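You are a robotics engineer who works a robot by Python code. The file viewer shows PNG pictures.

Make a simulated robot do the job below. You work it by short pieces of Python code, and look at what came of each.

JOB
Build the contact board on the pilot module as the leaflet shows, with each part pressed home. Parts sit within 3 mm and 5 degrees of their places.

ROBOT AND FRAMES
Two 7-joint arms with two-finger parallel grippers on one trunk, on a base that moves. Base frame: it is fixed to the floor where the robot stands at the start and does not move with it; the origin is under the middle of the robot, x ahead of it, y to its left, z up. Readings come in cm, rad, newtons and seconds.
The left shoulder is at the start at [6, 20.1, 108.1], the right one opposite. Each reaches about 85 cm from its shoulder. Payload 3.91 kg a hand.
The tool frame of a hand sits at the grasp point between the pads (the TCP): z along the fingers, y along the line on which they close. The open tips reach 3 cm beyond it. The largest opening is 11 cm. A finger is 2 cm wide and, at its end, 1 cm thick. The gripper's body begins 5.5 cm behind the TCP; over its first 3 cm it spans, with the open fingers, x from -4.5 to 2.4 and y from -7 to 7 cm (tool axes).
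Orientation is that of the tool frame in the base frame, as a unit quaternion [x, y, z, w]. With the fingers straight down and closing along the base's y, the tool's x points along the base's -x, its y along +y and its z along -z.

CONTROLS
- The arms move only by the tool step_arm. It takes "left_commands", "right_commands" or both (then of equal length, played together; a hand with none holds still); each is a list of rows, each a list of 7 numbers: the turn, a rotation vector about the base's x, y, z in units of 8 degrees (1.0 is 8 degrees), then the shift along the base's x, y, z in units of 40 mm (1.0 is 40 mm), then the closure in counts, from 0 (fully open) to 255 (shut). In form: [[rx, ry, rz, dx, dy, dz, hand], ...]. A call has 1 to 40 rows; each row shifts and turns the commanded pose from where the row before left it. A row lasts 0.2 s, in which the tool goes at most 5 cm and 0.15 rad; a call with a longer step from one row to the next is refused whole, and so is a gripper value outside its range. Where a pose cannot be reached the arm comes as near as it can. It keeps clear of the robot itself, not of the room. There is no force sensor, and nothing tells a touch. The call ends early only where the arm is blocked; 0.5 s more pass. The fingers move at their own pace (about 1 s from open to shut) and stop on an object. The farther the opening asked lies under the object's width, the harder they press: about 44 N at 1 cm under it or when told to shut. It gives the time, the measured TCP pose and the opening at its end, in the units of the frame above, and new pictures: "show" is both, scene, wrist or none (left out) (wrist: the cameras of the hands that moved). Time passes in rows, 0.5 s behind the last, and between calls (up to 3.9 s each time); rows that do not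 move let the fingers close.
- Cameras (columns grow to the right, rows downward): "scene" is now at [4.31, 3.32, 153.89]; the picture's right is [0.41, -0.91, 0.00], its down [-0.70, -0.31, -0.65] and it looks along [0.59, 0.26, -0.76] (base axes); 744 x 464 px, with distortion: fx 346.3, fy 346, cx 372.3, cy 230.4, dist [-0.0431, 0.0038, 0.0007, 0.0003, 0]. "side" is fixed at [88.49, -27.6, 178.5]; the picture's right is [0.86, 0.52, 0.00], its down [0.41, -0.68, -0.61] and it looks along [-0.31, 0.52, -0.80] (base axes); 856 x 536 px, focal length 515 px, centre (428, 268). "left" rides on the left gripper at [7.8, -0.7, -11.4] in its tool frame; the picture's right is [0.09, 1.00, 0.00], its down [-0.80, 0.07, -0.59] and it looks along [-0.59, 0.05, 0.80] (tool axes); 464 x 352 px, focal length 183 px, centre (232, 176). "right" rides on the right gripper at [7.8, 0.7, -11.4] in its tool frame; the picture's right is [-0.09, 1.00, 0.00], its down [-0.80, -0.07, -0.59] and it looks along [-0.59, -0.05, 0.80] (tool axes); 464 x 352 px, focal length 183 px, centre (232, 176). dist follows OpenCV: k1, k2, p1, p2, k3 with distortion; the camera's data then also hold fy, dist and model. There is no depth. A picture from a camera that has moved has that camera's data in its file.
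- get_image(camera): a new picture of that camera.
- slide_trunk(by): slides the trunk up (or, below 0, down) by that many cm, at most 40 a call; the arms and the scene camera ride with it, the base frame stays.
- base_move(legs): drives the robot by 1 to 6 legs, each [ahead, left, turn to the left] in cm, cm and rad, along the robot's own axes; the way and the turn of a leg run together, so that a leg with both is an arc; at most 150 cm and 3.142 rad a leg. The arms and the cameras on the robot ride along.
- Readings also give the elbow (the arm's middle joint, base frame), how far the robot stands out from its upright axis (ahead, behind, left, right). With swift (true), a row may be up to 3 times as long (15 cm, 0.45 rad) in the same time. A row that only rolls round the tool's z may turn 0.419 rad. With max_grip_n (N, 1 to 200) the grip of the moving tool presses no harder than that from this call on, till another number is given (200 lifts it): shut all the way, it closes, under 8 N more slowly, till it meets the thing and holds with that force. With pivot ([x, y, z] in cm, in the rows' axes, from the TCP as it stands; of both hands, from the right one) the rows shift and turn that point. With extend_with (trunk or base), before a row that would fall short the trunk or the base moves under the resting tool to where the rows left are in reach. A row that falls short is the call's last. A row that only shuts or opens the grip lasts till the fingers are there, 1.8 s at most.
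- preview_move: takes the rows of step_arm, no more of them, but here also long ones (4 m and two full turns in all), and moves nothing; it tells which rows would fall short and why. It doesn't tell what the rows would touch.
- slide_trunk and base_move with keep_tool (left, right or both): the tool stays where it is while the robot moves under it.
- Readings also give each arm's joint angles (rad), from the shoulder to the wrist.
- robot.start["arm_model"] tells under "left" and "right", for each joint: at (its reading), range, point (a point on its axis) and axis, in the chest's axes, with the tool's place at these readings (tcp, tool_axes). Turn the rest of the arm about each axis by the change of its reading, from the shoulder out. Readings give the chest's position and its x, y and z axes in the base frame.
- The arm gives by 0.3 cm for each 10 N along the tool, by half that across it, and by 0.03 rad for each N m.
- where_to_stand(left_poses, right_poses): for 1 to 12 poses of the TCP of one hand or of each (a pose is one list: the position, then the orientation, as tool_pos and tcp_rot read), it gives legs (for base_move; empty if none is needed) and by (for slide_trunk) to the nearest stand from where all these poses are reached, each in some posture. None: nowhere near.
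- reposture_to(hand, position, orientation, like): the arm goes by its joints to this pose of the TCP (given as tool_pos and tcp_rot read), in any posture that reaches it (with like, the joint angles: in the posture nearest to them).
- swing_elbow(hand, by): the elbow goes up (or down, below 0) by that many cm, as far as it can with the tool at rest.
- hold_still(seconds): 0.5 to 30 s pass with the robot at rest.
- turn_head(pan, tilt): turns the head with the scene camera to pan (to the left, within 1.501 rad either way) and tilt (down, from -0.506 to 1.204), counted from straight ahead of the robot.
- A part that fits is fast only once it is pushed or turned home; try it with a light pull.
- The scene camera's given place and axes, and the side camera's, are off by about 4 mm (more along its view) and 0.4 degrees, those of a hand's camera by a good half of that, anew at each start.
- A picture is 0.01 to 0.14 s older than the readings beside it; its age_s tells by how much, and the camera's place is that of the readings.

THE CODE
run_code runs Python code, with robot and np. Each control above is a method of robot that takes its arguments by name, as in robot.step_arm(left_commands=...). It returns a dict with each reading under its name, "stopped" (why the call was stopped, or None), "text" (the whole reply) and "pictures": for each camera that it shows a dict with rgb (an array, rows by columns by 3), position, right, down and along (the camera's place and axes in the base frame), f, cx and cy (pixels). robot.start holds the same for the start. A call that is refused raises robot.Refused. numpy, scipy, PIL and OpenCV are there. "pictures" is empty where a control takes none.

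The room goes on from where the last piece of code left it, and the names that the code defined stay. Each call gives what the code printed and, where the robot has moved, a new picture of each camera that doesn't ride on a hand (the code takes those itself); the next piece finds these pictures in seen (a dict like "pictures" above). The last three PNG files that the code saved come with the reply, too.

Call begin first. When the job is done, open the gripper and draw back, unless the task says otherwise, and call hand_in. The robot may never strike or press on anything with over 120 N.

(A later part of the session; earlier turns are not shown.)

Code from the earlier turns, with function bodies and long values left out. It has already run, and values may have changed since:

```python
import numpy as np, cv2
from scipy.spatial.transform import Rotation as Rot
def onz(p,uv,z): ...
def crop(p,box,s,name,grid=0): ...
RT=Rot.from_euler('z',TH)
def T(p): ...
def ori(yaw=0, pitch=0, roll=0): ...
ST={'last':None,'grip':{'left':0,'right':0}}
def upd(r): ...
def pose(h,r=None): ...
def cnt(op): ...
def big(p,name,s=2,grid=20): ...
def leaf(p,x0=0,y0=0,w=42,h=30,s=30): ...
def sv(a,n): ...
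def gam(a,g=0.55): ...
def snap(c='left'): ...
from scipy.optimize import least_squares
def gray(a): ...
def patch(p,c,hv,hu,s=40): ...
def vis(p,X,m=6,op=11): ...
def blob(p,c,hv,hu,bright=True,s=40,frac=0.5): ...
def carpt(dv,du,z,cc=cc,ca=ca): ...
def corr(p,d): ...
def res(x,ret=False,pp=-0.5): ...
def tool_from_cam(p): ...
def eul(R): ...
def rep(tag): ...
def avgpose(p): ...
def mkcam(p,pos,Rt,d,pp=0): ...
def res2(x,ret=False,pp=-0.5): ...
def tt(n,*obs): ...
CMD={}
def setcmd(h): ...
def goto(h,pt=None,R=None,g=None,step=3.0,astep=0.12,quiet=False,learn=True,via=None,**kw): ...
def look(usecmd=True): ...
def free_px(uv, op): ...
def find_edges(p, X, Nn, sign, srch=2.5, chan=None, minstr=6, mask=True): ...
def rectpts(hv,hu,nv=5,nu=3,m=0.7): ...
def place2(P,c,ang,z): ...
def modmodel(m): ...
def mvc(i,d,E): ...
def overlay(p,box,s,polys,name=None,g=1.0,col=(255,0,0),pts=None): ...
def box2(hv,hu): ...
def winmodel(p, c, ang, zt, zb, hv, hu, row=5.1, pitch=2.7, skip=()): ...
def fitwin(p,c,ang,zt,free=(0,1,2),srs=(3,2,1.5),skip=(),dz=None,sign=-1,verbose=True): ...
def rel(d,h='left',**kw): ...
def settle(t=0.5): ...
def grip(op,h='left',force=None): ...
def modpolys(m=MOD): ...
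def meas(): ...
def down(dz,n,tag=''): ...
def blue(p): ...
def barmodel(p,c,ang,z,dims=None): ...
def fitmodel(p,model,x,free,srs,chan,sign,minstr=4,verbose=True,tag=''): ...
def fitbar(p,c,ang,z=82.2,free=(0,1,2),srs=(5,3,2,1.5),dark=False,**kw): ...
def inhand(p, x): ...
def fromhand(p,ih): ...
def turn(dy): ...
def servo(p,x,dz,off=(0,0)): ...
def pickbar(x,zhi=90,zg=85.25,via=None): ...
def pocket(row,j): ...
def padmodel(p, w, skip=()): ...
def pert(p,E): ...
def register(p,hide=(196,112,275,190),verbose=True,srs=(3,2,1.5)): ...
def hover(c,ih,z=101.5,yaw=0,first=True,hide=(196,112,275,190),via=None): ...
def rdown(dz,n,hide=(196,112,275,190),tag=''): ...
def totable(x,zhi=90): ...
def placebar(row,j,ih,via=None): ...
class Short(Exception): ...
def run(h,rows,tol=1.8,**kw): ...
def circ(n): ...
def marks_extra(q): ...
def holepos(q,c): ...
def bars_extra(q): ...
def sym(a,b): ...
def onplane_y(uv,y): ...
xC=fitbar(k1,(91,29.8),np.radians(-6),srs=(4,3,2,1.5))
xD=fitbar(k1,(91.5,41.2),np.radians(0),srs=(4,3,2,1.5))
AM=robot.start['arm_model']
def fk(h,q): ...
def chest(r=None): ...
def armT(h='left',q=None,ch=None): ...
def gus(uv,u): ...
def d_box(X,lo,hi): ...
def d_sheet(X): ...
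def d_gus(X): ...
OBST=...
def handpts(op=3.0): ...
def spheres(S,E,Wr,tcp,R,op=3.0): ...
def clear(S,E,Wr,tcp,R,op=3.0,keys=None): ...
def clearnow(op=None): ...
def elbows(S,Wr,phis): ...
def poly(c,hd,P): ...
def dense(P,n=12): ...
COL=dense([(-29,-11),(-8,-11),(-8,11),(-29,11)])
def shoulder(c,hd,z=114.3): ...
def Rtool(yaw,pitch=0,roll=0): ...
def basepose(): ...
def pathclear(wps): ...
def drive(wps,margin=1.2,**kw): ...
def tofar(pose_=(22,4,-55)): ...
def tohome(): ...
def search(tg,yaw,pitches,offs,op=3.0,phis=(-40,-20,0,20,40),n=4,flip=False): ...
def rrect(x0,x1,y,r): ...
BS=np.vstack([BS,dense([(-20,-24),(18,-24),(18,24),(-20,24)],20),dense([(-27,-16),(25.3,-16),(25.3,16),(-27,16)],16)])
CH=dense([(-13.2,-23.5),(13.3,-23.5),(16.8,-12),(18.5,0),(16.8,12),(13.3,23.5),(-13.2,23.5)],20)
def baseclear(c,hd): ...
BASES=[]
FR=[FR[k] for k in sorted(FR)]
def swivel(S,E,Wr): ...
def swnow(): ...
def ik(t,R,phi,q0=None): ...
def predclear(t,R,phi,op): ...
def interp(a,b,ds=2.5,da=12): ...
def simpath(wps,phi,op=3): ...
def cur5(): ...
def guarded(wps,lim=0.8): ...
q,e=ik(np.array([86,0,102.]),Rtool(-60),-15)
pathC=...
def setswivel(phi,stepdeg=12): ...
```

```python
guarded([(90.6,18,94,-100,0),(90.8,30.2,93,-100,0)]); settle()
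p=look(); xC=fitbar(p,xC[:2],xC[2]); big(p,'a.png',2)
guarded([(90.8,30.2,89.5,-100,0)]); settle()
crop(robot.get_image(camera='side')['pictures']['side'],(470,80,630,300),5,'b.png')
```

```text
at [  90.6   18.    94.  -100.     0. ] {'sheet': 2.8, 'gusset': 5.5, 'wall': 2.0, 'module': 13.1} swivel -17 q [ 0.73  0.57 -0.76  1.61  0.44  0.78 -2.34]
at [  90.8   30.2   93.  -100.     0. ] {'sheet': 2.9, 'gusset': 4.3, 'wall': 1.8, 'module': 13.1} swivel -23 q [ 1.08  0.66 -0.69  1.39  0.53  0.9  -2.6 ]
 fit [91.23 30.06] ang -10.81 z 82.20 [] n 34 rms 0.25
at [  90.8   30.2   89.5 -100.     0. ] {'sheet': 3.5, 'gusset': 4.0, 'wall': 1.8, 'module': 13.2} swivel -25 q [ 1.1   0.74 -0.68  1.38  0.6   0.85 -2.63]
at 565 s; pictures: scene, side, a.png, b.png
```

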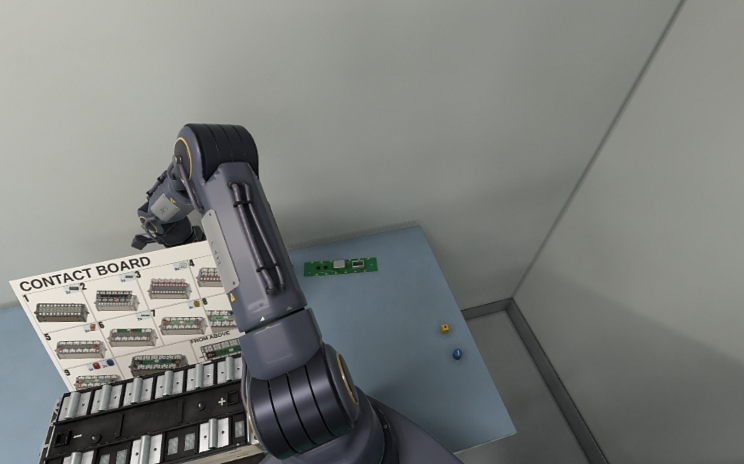

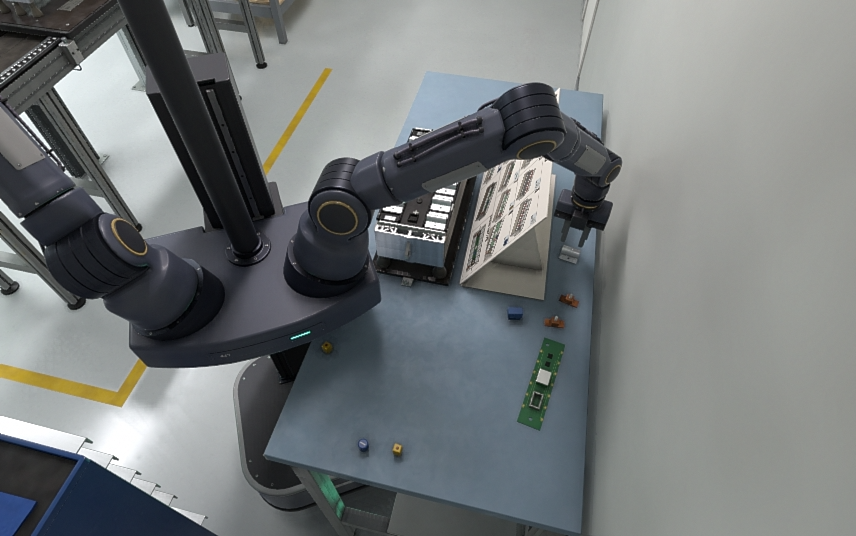

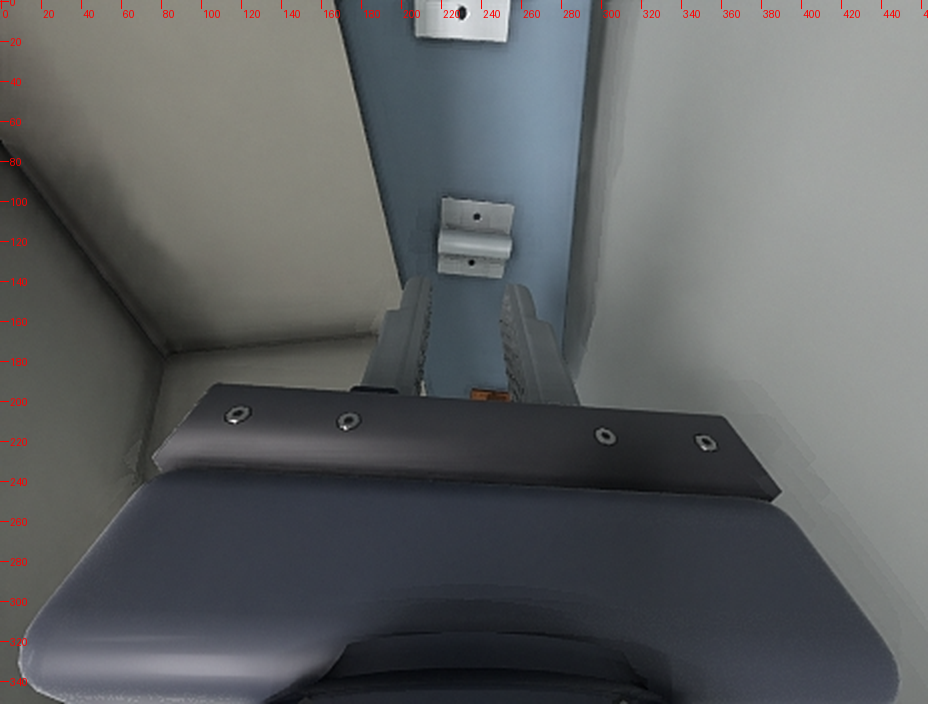

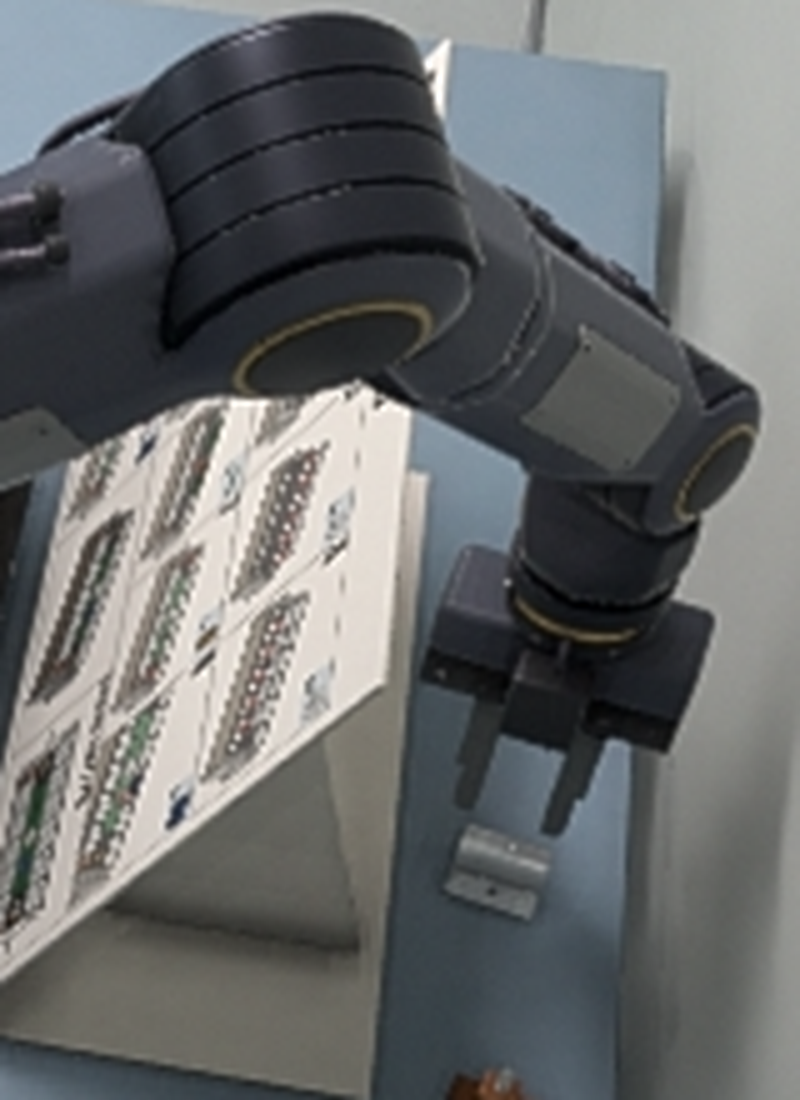

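```python
guarded([(90.8,30.1,87.4,-100,0),(90.5,30.1,87.4,-70,0),(90.5,30.1,87.4,-40,0),(91.3,30.05,87.2,-10.6,0)]); settle()
p=look(); xC=fitbar(p,xC[:2],xC[2]); print(inhand(p,xC),clearnow())
overlay(p,(130,60,340,200),5,[],'a.png',pts=p['lastpts'])
crop(robot.get_image(camera='side')['pictures']['side'],(470,80,630,300),5,'b.png')
print(predclear(np.array([91.45,30.05,85.25]),Rtool(-10.6),swnow(),3))
```

```text
at [  90.8   30.1   87.4 -100.     0. ] {'sheet': 2.4, 'gusset': 3.3, 'wall': 1.9, 'module': 13.2} swivel -25 q [ 1.12  0.78 -0.65  1.38  0.62  0.81 -2.64]
at [ 90.5  30.1  87.4 -70.    0. ] {'sheet': 2.2, 'gusset': 3.3, 'wall': 1.7, 'module': 13.2} swivel -29 q [ 1.07  0.81 -0.75  1.39  0.7   0.83 -2.17]
at [ 90.5  30.1  87.4 -40.    0. ] {'sheet': 2.2, 'gusset': 4.1, 'wall': 1.1, 'module': 13.2} swivel -34 q [ 1.02  0.84 -0.85  1.39  0.8   0.88 -1.7 ]
at [ 91.3  30.   87.2 -10.6   0. ] {'sheet': 2.3, 'gusset': 4.1, 'wall': 1.4, 'module': 13.1} swivel -39 q [ 0.98  0.9  -0.94  1.35  0.89  0.94 -1.21]
 fit [91.31 30.1 ] ang -10.56 z 82.20 [] n 19 rms 0.16
[ 0.061  0.073  5.047 -0.23 ] {'sheet': 2.3, 'gusset': 4.7, 'wall': 2.2, 'module': 13.1}
{'sheet': 1.7436456771908242, 'gusset': 4.527589989234627, 'wall': 1.9334536355183076, 'module': 13.125441645014657}
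at 575 s; pictures: scene, side, a.png, b.png
```

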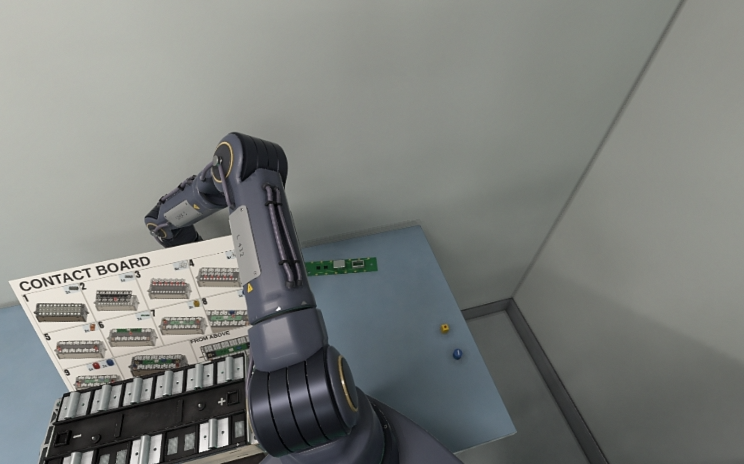

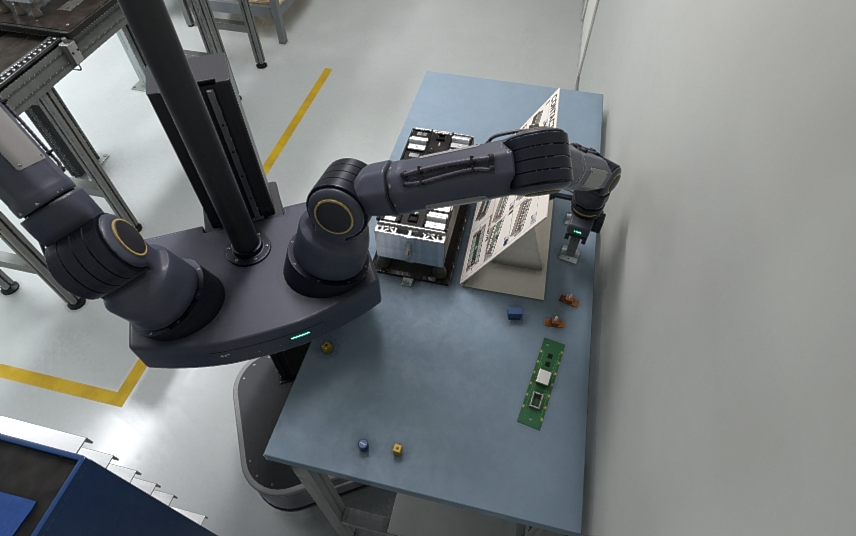

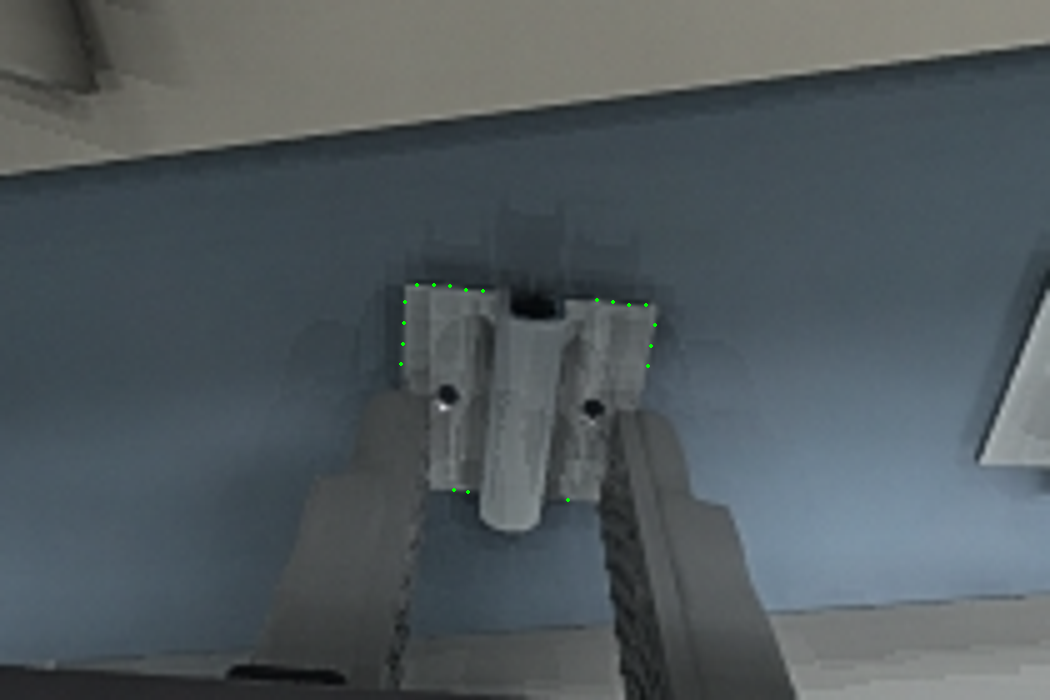

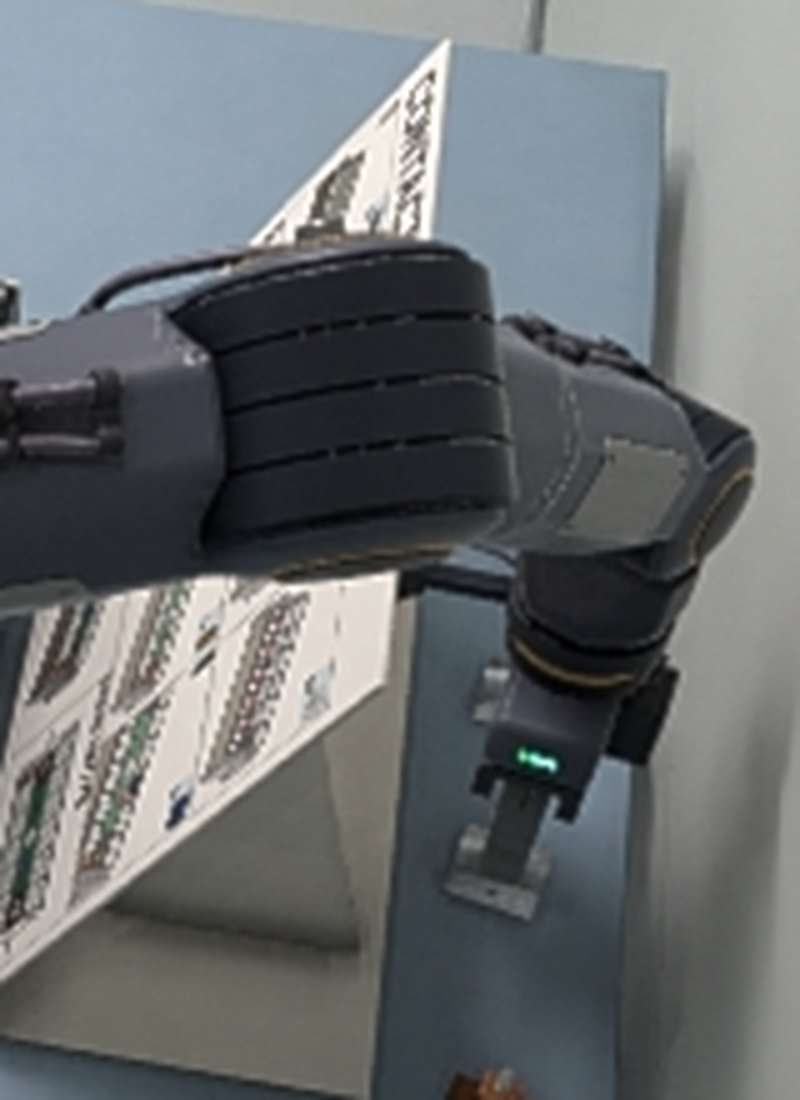

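```python
def gripbar_here(p,x):
    t=T(p['tool'][0]); d=x[:2]-t[:2]; c=cur5()
    guarded([(c[0]+d[0],c[1]+d[1],c[2]-(t[2]-85.25),np.degrees(x[2]),0)]); settle()
    p0=look(); x=fitbar(p0,x[:2],x[2],srs=(3,2,1.5),tag='pre'); print(inhand(p0,x)); assert abs(inhand(p0,x)[1])<0.4
    r=grip(0,force=25); assert 0.85<r['left_opening']<1.45
    p1=look(); x=fitbar(p1,x[:2],x[2],srs=(3,2,1.5),tag='held'); ih=inhand(p1,x); print('in hand',ih)
    c=cur5(); guarded([c+[0,0,2.2,0,0]]); settle()
    p2=look(); x=fromhand(p2,ih); x=fitbar(p2,x[:2],x[2],z=x[3],srs=(3,2,1.5),tag='lifted'); ih2=inhand(p2,x); print('in hand',ih2)
    assert p2['lastn']>12 and p2['lastrms']<0.6
    sv(np.hstack([overlay(q,(180,95,290,185),4,[],None,pts=q['lastpts']) for q in (p0,p1,p2)]),'a.png')
    return ih2
ih=gripbar_here(p,xC)
guarded([(90.4,30.1,87.4,-40,0),(90.5,30.1,87.4,-70,0),(90.8,30.1,88,-90,0),(90.8,30.1,93,-90,0),(90.5,6,95,-90,0),(84,-2,100,-80,0)])
```

```text
at [ 91.3  30.1  85.2 -10.6   0. ] {'sheet': 1.7, 'gusset': 4.6, 'wall': 1.9, 'module': 13.1} swivel -39 q [ 1.01  0.94 -0.91  1.33  0.91  0.91 -1.22]
pre fit [91.35 30.05] ang -11.02 z 82.20 [] n 16 rms 0.24
[ 0.007 -0.094  3.008 -0.673]
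opening 1.08
held fit [91.39 30.14] ang -10.11 z 82.20 [] n 15 rms 0.19
in hand [ 0.002 -0.008  3.012  0.315]
at [ 91.4  30.1  87.4 -10.5  -0. ] {'sheet': 2.3, 'gusset': 4.9, 'wall': 2.0, 'module': 13.2} swivel -39 q [ 0.98  0.9  -0.95  1.35  0.9   0.94 -1.21]
lifted fit [91.32 30.13] ang -10.99 z 84.47 [] n 16 rms 0.15
in hand [-0.057 -0.035  3.012 -0.561]
at [ 90.4  30.1  87.4 -40.    0. ] {'sheet': 2.2, 'gusset': 3.9, 'wall': 1.3, 'module': 13.1} swivel -35 q [ 1.01  0.85 -0.86  1.39  0.82  0.88 -1.71]
at [ 90.5  30.1  87.4 -70.    0. ] {'sheet': 2.2, 'gusset': 4.1, 'wall': 1.2, 'module': 13.1} swivel -29 q [ 1.07  0.81 -0.74  1.38  0.7   0.84 -2.16]
at [ 90.8  30.1  88.  -90.    0. ] {'sheet': 2.4, 'gusset': 3.7, 'wall': 2.0, 'module': 13.0} swivel -26 q [ 1.1   0.78 -0.69  1.38  0.64  0.83 -2.47]
at [ 90.8  30.1  93.  -90.    0. ] {'sheet': 3.8, 'gusset': 4.3, 'wall': 2.2, 'module': 13.0} swivel -25 q [ 1.05  0.67 -0.73  1.4   0.56  0.9  -2.44]
at [ 90.5   6.   95.  -90.    0. ] {'sheet': 3.2, 'gusset': 4.5, 'wall': 2.2, 'module': 12.9} swivel -16 q [ 0.35  0.6  -0.88  1.68  0.42  0.76 -1.88]
at [ 84  -2 100 -80   0] {'sheet': 2.6, 'gusset': 12.3, 'wall': 3.9, 'module': 13.0} swivel -13 q [-0.15  0.51 -1.14  1.88  0.33  0.78 -1.46]
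at 602 s; pictures: scene, side, a.png
```

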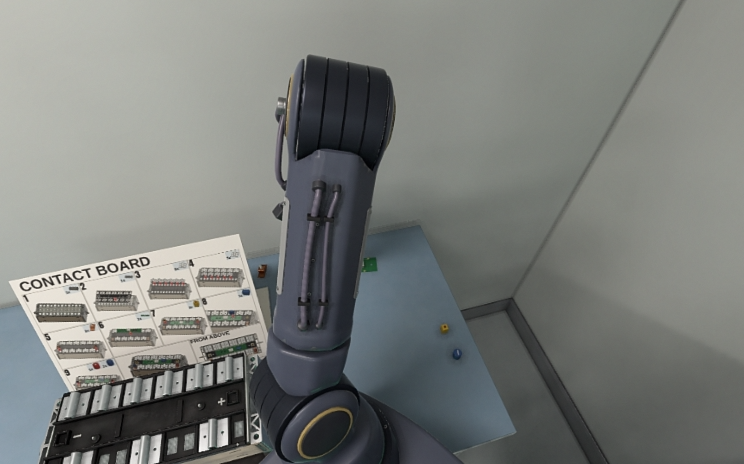

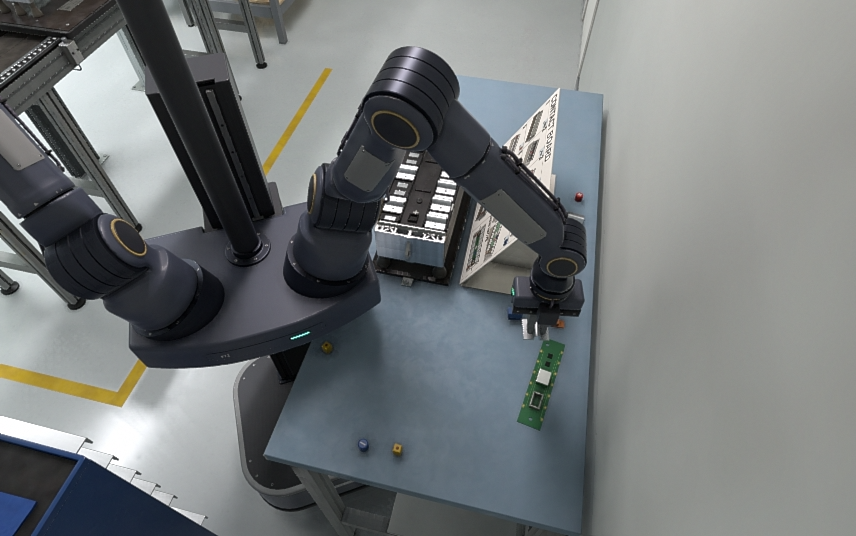

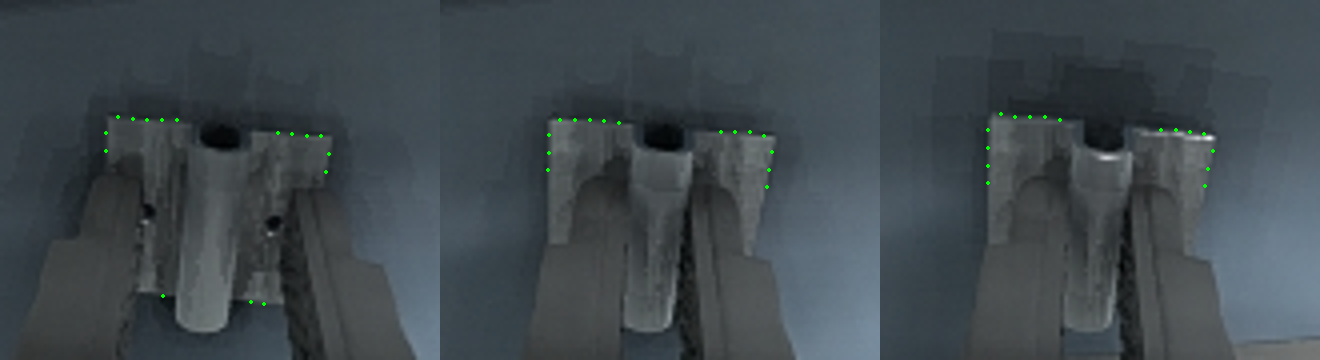

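```python
goto('left',[78,-8,104],ori(-65,0)); setswivel(18)
tohome()
assert 0.9<ST['last']['left_opening']<1.3
c=pocket(-1,1)
placebar(-1,1,ih,via=[([c[0],c[1],104],ori(0,0))])
```

```text
left at [ 77.97  -8.21 103.98] err [-0.03 -0.21 -0.02] ypr [-64.8  -0.1  -0. ] op 1.08 q [-0.63  0.51 -1.4   1.98  0.31  0.85 -0.98] elb [ 55.  -5. 145.]
dev 0.3 swivel -2 [-0.52  0.36 -1.17  1.98  0.05  0.82 -0.75] None
dev 0.4 swivel 7 [-0.26  0.24 -0.82  1.98 -0.17  0.83 -0.54] None
dev 0.7 swivel 18 [ 0.4   0.17 -0.06  1.98 -0.4   0.87 -0.34] None
path clearance {'module': 2.3, 'legs': 4.0, 'stretch': 7.4, 'col': 7.2, 'cab': 7.5}
base [15.2  7.8] 0.1 {'module': 14.8, 'legs': 10.9, 'stretch': 24.5, 'col': 32.0, 'cab': 21.3} trunk 114.14
left at [ 50.31  28.92 101.54] err [0.01 0.12 0.04] ypr [ 0.2 -0.2  0. ] op 1.08 q [-0.    0.31  0.07  2.17 -0.55  0.77  0.5 ] elb [ 31.  39. 145.]
register [-0.04 -0.01 -0.04] [-0.03  0.01  0.01] n 90 rms 0.39 sd [0.02 0.02 0.02] tool [ 50.26  28.8  101.48]
hover corr [0.04 0.01] [ 0.21 -0.06  0.08]
register [-0.01 -0.03 -0.06] [-0.03  0.   -0.01] n 92 rms 0.40 sd [0.02 0.02 0.02] tool [ 50.35  28.76 100.5 ]
hover corr [-0.05  0.05] [-0.28 -0.09  0.09]
 cmd z 99.71 tool [50.36 28.72 99.76] dz 0.05 ypr [-0.27 -0.11  0.1 ] op 1.08 n 94 rms 0.43
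 cmd z 99.41 tool [50.35 28.76 99.5 ] dz 0.08 ypr [-0.33 -0.09  0.09] op 1.08 n 95 rms 0.44
 cmd z 99.11 tool [50.33 28.78 99.33] dz 0.22 ypr [-0.3   0.09  0.09] op 1.08 n 97 rms 0.46
 cmd z 98.66 tool [50.33 28.79 99.32] dz 0.66 ypr [-0.29  0.19  0.1 ] op 1.08 n 96 rms 0.45
 cmd z 98.21 tool [50.33 28.77 99.3 ] dz 1.09 ypr [-0.27  0.19  0.26] op 1.08 n 97 rms 0.45
seat err 0.08
opening 2.18
opening 5.99
register [-0.05 -0.03 -0.07] [-0.04  0.    0.01] n 66 rms 0.40 sd [0.02 0.02 0.03] tool [ 50.27  28.72 101.6 ]
 fit [50.38 28.81] ang -0.22 z 96.21 [] n 38 rms 0.28
offset [0.11 0.  ]
at 626 s; pictures: scene, side, b.png
```

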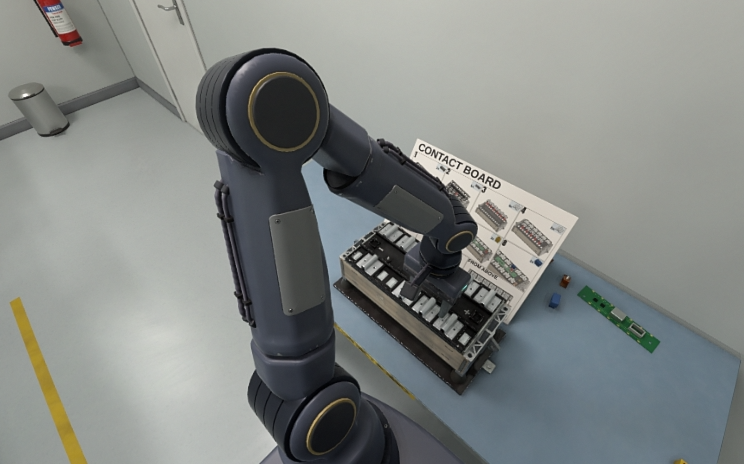

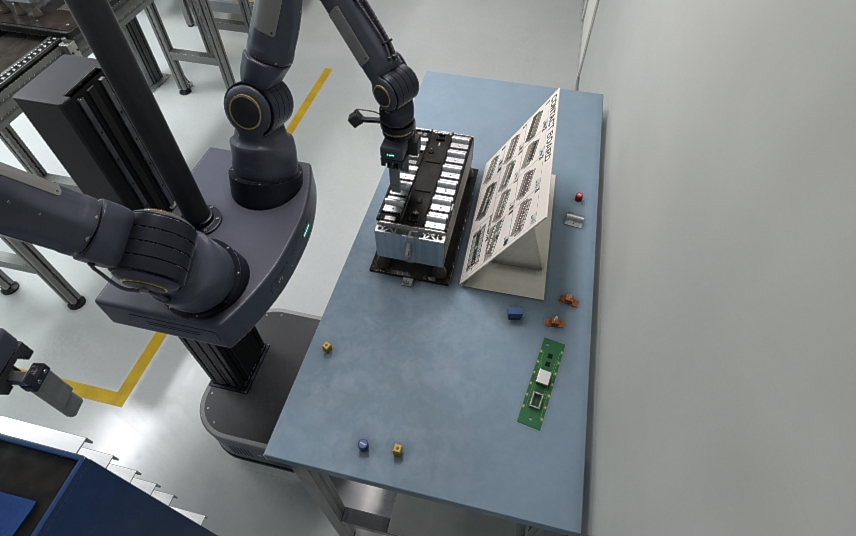

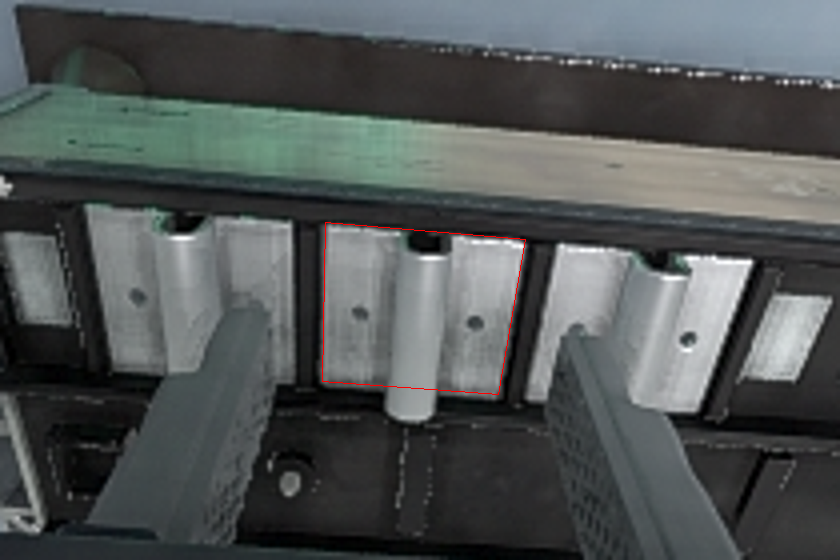

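```python
t=T(CMD['left'][0]); goto('left',[52,28,108],ori(0,0),via=[([t[0],t[1],106],None)],quiet=True)
drive([(8,8,0),(8,55,0)])
r=upd(robot.turn_head(pan=0.6,tilt=1.1)); sc=r['pictures']['scene']
polys=[[[v,u,0],[v,u,78]] for v in(41.5,46.5) for u in(92.5,97.5)]+[[[39.3,-30,82],[39.3,98.5,82],[97.2,98.5,82]],[[65,-25,18],[65,93,18]]]
overlay(sc,(0,0,744,464),1.9,polys,'a.png',g=0.8)
```

```text
path clearance {'module': 14.8, 'legs': 10.9, 'stretch': 24.5, 'col': 32.0, 'cab': 21.3}
base [ 8.3 55.4] 0.3 {'module': 21.0, 'legs': 18.4, 'stretch': 31.3, 'col': 38.9, 'cab': 68.8} trunk 114.23
at 633 s; pictures: scene, side, a.png
```

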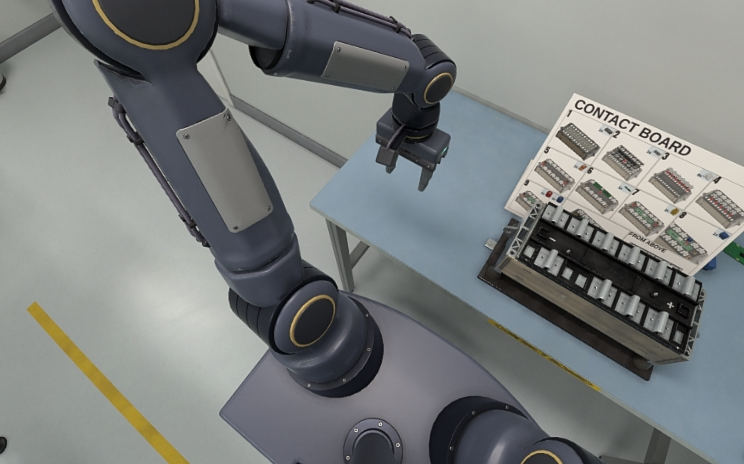

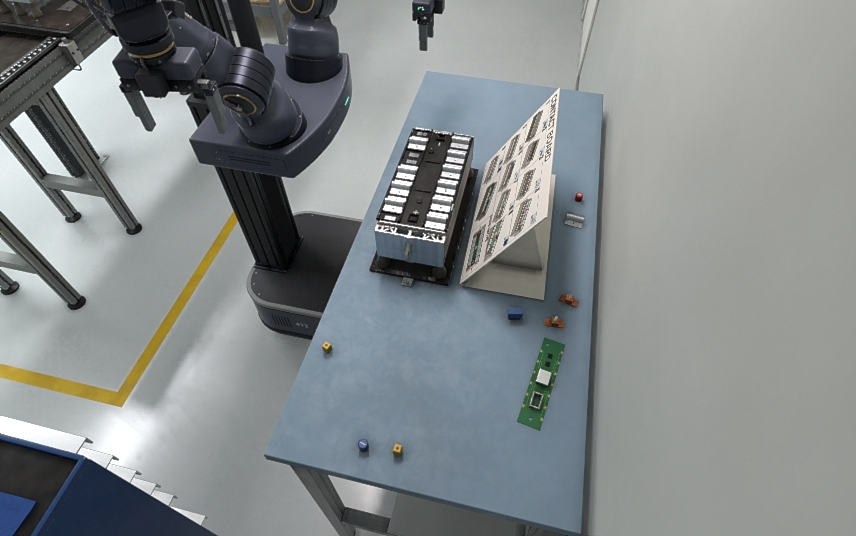

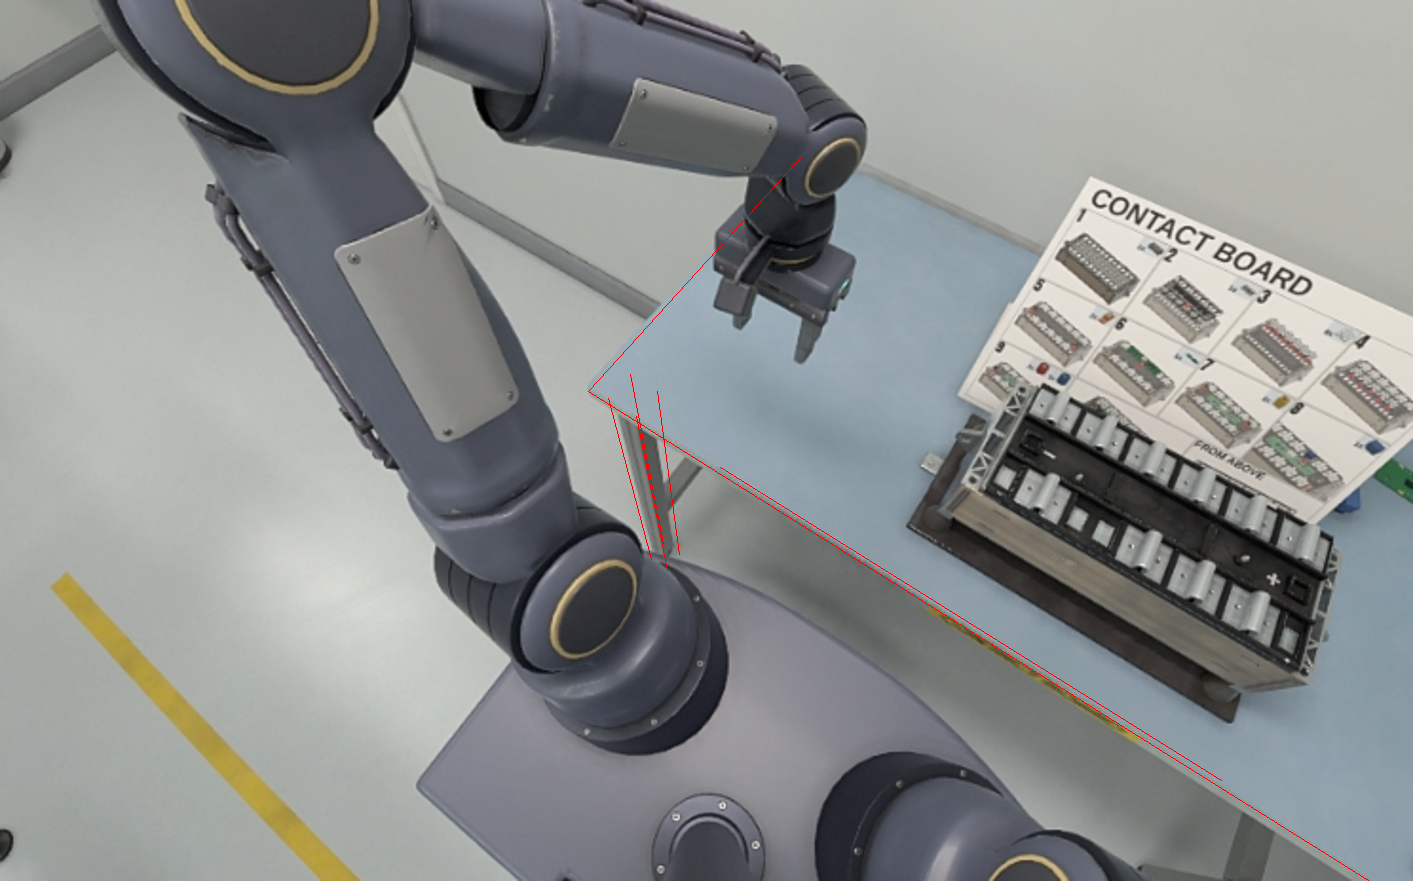

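```python
drive([(12,63,0),(12,63,-58),(22,63.5,-58)],margin=1.5)
drive([(27.7,63.5,-58)],margin=1.3)
print(clearnow(),swnow())
pathD=[(70,60,108,-60,0),(84,72,100,-80,0),(90.7,68,95,-95,0),(90.8,41.9,93,-98,0),(90.8,41.9,87.4,-98,0),(90.5,41.9,87.4,-70,0),(90.5,41.9,87.4,-40,0),(91.5,41.9,87.2,-8,0),(91.6,41.9,85.25,-8,0)]
simpath(pathD,20)
r=upd(robot.turn_head(pan=0.9,tilt=0.8))
```

```text
path clearance {'module': 7.0, 'legs': 7.9, 'stretch': 12.3, 'col': 12.1, 'cab': 68.8}
base [21.5 63.9] -58.2 {'module': 7.6, 'legs': 8.1, 'stretch': 12.8, 'col': 12.5, 'cab': 70.3} trunk 114.24
path clearance {'module': 3.0, 'legs': 3.2, 'stretch': 6.6, 'col': 6.4, 'cab': 70.0}
base [28.3 63.1] -58.2 {'module': 2.3, 'legs': 2.7, 'stretch': 6.0, 'col': 5.8, 'cab': 69.7} trunk 114.14
{'sheet': 9.1, 'gusset': 10.2, 'wall': 26.9, 'module': 7.1} 23.516310289511225
(84, 72, 100, -80, 0) {'sheet': 4.7, 'gusset': 12.2, 'wall': 8.7, 'module': 11.1}
(90.7, 68, 95, -95, 0) {'sheet': 7.6, 'gusset': 16.2, 'wall': 2.1, 'module': 17.3}
(90.8, 41.9, 93, -98, 0) {'sheet': 3.7, 'gusset': 4.6, 'wall': 1.9, 'module': 17.3}
(90.8, 41.9, 87.4, -98, 0) {'sheet': 2.8, 'gusset': 3.7, 'wall': 1.9, 'module': 17.3}
(90.5, 41.9, 87.4, -70, 0) {'sheet': 2.6, 'gusset': 3.7, 'wall': 1.7, 'module': 17.3}
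(90.5, 41.9, 87.4, -40, 0) {'sheet': 2.6, 'gusset': 1.4, 'wall': 1.3, 'module': 17.3}
(91.5, 41.9, 87.2, -8, 0) {'sheet': 2.7, 'gusset': 1.2, 'wall': 1.4, 'module': 17.3}
(91.6, 41.9, 85.25, -8, 0) {'sheet': 2.4, 'gusset': 2.8, 'wall': 2.0, 'module': 17.3}
at 642 s; pictures: scene, side
```

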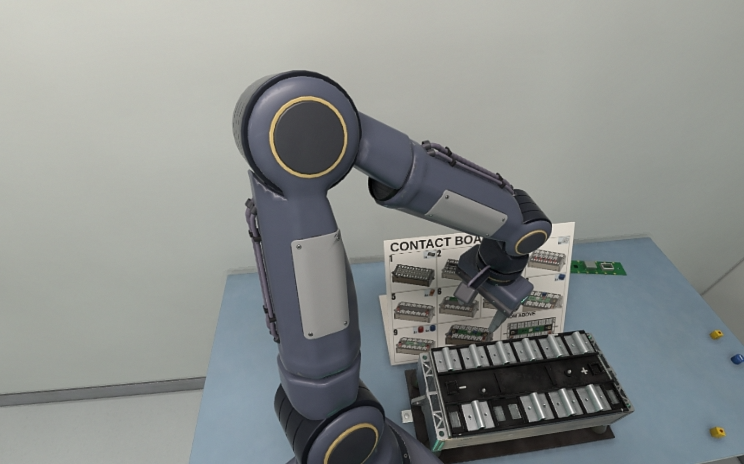

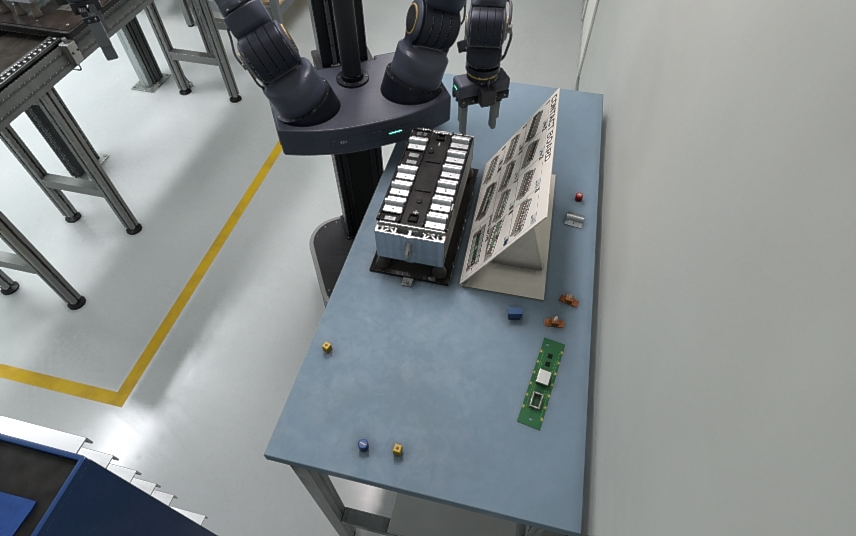

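```python
goto('left',[70,62,108],ori(-60,0),g=cnt(3.0))
goto('left',[84,72,100],ori(-80,0)); print(swnow(),clearnow())
guarded([(90,68,95,-90,0)]); settle(); g1=look()
guarded([(90.7,57,94,-95,0)]); settle(); g2=look()
gp=[[[85.2,u,82.3],[79.3,u,100.4],[69,u,82.3],[85.2,u,82.3]] for u in(23.7,47.7)]+[[[67.5,56.9,82.6],[81.5,56.9,109],[82.3,15,109]]]
sv(np.vstack([overlay(g,(0,0,464,200),3,gp,None,g=0.8) for g in(g1,g2)]),'a.png')
```

```text
left at [ 70.14  62.04 108.21] err [0.14 0.04 0.21] ypr [-59.7  -0.1  -0. ] op 3.02 q [ 0.24 -0.26 -0.2   2.3  -0.44  1.   -0.24] elb [ 52.  81. 146.]
left at [ 83.91  72.1  100.11] err [-0.09  0.1   0.11] ypr [-80.1   0.1  -0.1] op 3.02 q [ 0.52  0.19 -0.6   1.96 -0.08  0.7  -1.42] elb [ 64.  72. 144.]
2.95423573106561 {'sheet': 9.5, 'gusset': 18.1, 'wall': 8.8, 'module': 17.2}
at [ 90  68  95 -90   0] {'sheet': 7.3, 'gusset': 15.7, 'wall': 3.0, 'module': 17.3} swivel -1 q [ 0.6   0.45 -0.47  1.76  0.03  0.68 -1.58]
at [ 90.7  57.   94.  -95.    0. ] {'sheet': 3.5, 'gusset': 6.6, 'wall': 2.1, 'module': 17.3} swivel 1 q [ 0.39  0.58 -0.44  1.67 -0.02  0.7  -1.37]
at 655 s; pictures: scene, side, a.png
```

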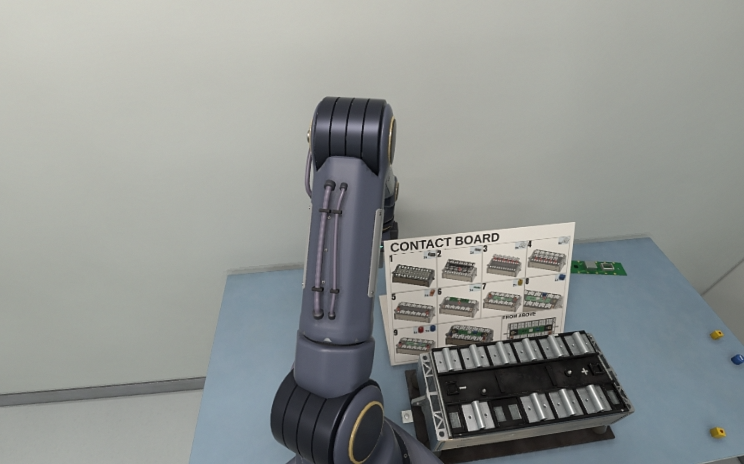

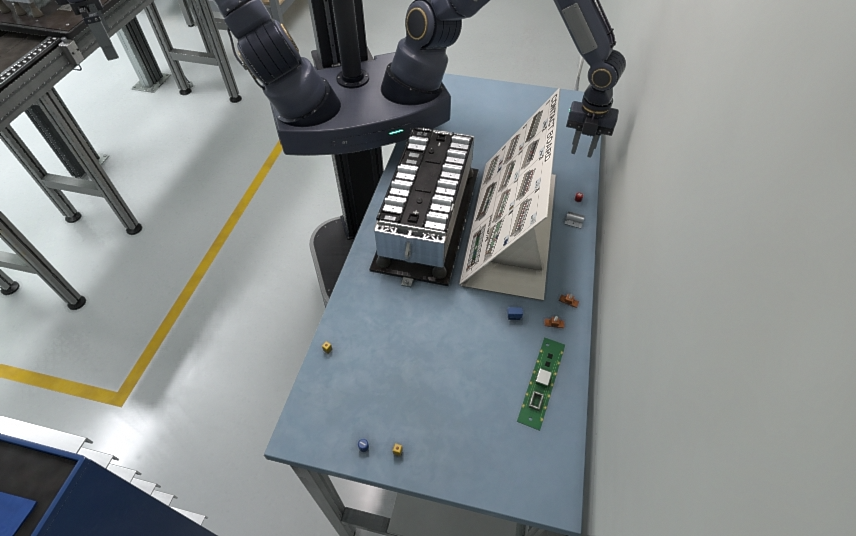

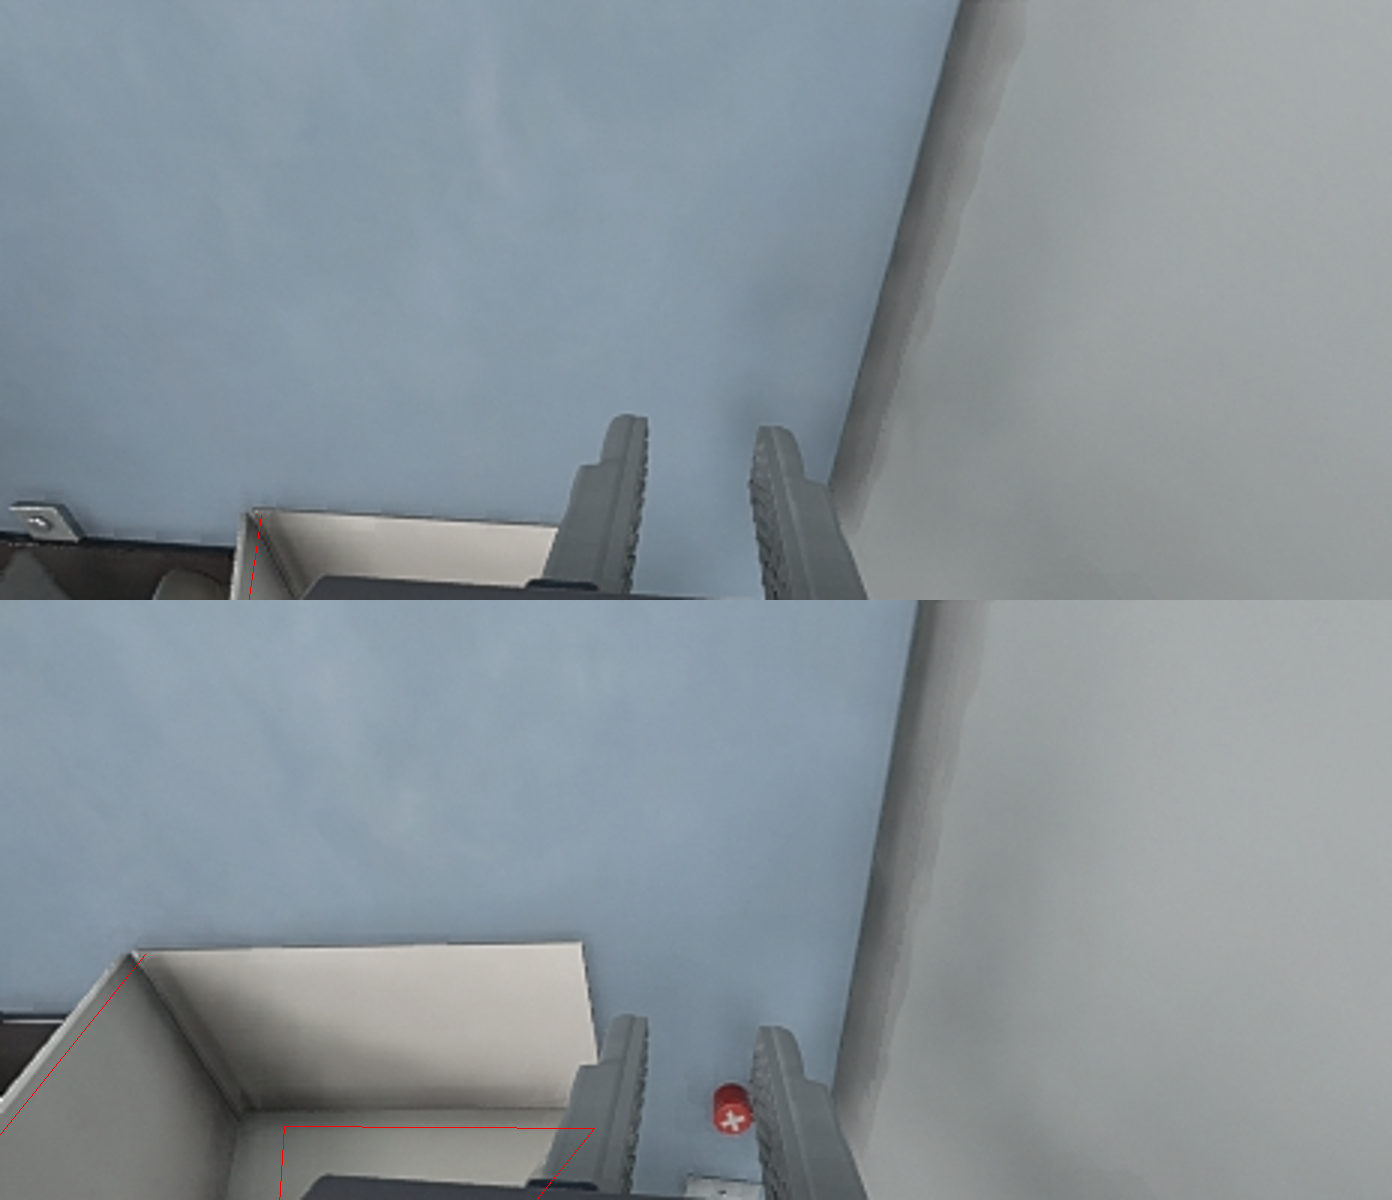

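```python
print(T(onz(g2,(100,169.3),82.4)),T(onz(g2,(180,169),82.4)),T(onz(g2,(193.5,114),82.4)),T(onz(g2,(45,116),82.4)))
def d_gus(X):
    o=[]
    for u in(23.9,48.8):
        n=(X[:,0]-85.2+0.02*(u-23.7))*0.95+(X[:,2]-82.3)*0.31; f=-((X[:,0]-67.5)*0.872-(X[:,2]-82.6)*0.49)
        o.append(np.hypot(np.maximum(np.maximum(n,f),0),np.maximum(np.abs(X[:,1]-u)-0.8,0)))
    return np.minimum(*o)
OBST['gusset']=d_gus
guarded([(88,66,96,-95,0)])
setswivel(28)
pathD=[(88,66,96,-95,0),(90.7,57,94,-95,0),(90.8,41,93,-98,0),(90.8,41,87.4,-98,0),(90.5,41,87.4,-70,0),(90.5,41,87.4,-40,0),(91.5,41.9,87.2,-8,0),(91.6,41.9,85.25,-8,0)]
simpath(pathD,15)
guarded(pathD[1:3]); settle()
p=look(); xD=fitbar(p,xD[:2],xD[2]); overlay(p,(0,0,464,200),3,[],'a.png',pts=p['lastpts'])
```

```text
[70.477 48.889 82.4  ] [82.694 49.002 82.4  ] [85.765 57.341 82.4  ] [67.022 57.032 82.4  ]
at [ 88  66  96 -95   0] {'sheet': 2.3, 'gusset': 7.4, 'wall': 2.9, 'module': 17.3} swivel 2 q [ 0.53  0.4  -0.46  1.84 -0.05  0.66 -1.54]
dev 0.3 swivel 10 [ 0.83  0.37 -0.09  1.83 -0.28  0.68 -1.36] None
dev 0.2 swivel 18 [ 1.11  0.38  0.27  1.83 -0.5   0.73 -1.18] None
dev 0.4 swivel 26 [ 1.36  0.42  0.59  1.83 -0.68  0.79 -1.04] None
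(90.7, 57, 94, -95, 0) {'sheet': 2.3, 'gusset': 6.3, 'wall': 2.1, 'module': 17.3}
(90.8, 41, 93, -98, 0) {'sheet': 3.9, 'gusset': 5.1, 'wall': 1.9, 'module': 17.3}
(90.8, 41, 87.4, -98, 0) {'sheet': 2.6, 'gusset': 5.1, 'wall': 1.9, 'module': 17.3}
(90.5, 41, 87.4, -70, 0) {'sheet': 2.4, 'gusset': 5.0, 'wall': 1.7, 'module': 17.3}
(90.5, 41, 87.4, -40, 0) {'sheet': 2.4, 'gusset': 2.3, 'wall': 1.3, 'module': 17.3}
(91.5, 41.9, 87.2, -8, 0) {'sheet': 2.5, 'gusset': 2.3, 'wall': 1.4, 'module': 17.3}
(91.6, 41.9, 85.25, -8, 0) {'sheet': 2.2, 'gusset': 4.0, 'wall': 2.0, 'module': 17.3}
at [ 90.7  57.   94.  -95.    0. ] {'sheet': 2.4, 'gusset': 6.3, 'wall': 2.1, 'module': 17.3} swivel 33 q [ 1.1   0.6   0.55  1.67 -0.78  0.87 -0.81]
at [ 90.8  41.   93.  -98.    0. ] {'sheet': 3.9, 'gusset': 5.0, 'wall': 1.9, 'module': 17.2} swivel 41 q [ 0.73  0.85  0.53  1.37 -0.86  1.03 -0.61]
 fit [91.7  41.69] ang -8.14 z 82.20 [] n 36 rms 0.26
at 672 s; pictures: scene, side, a.png
```

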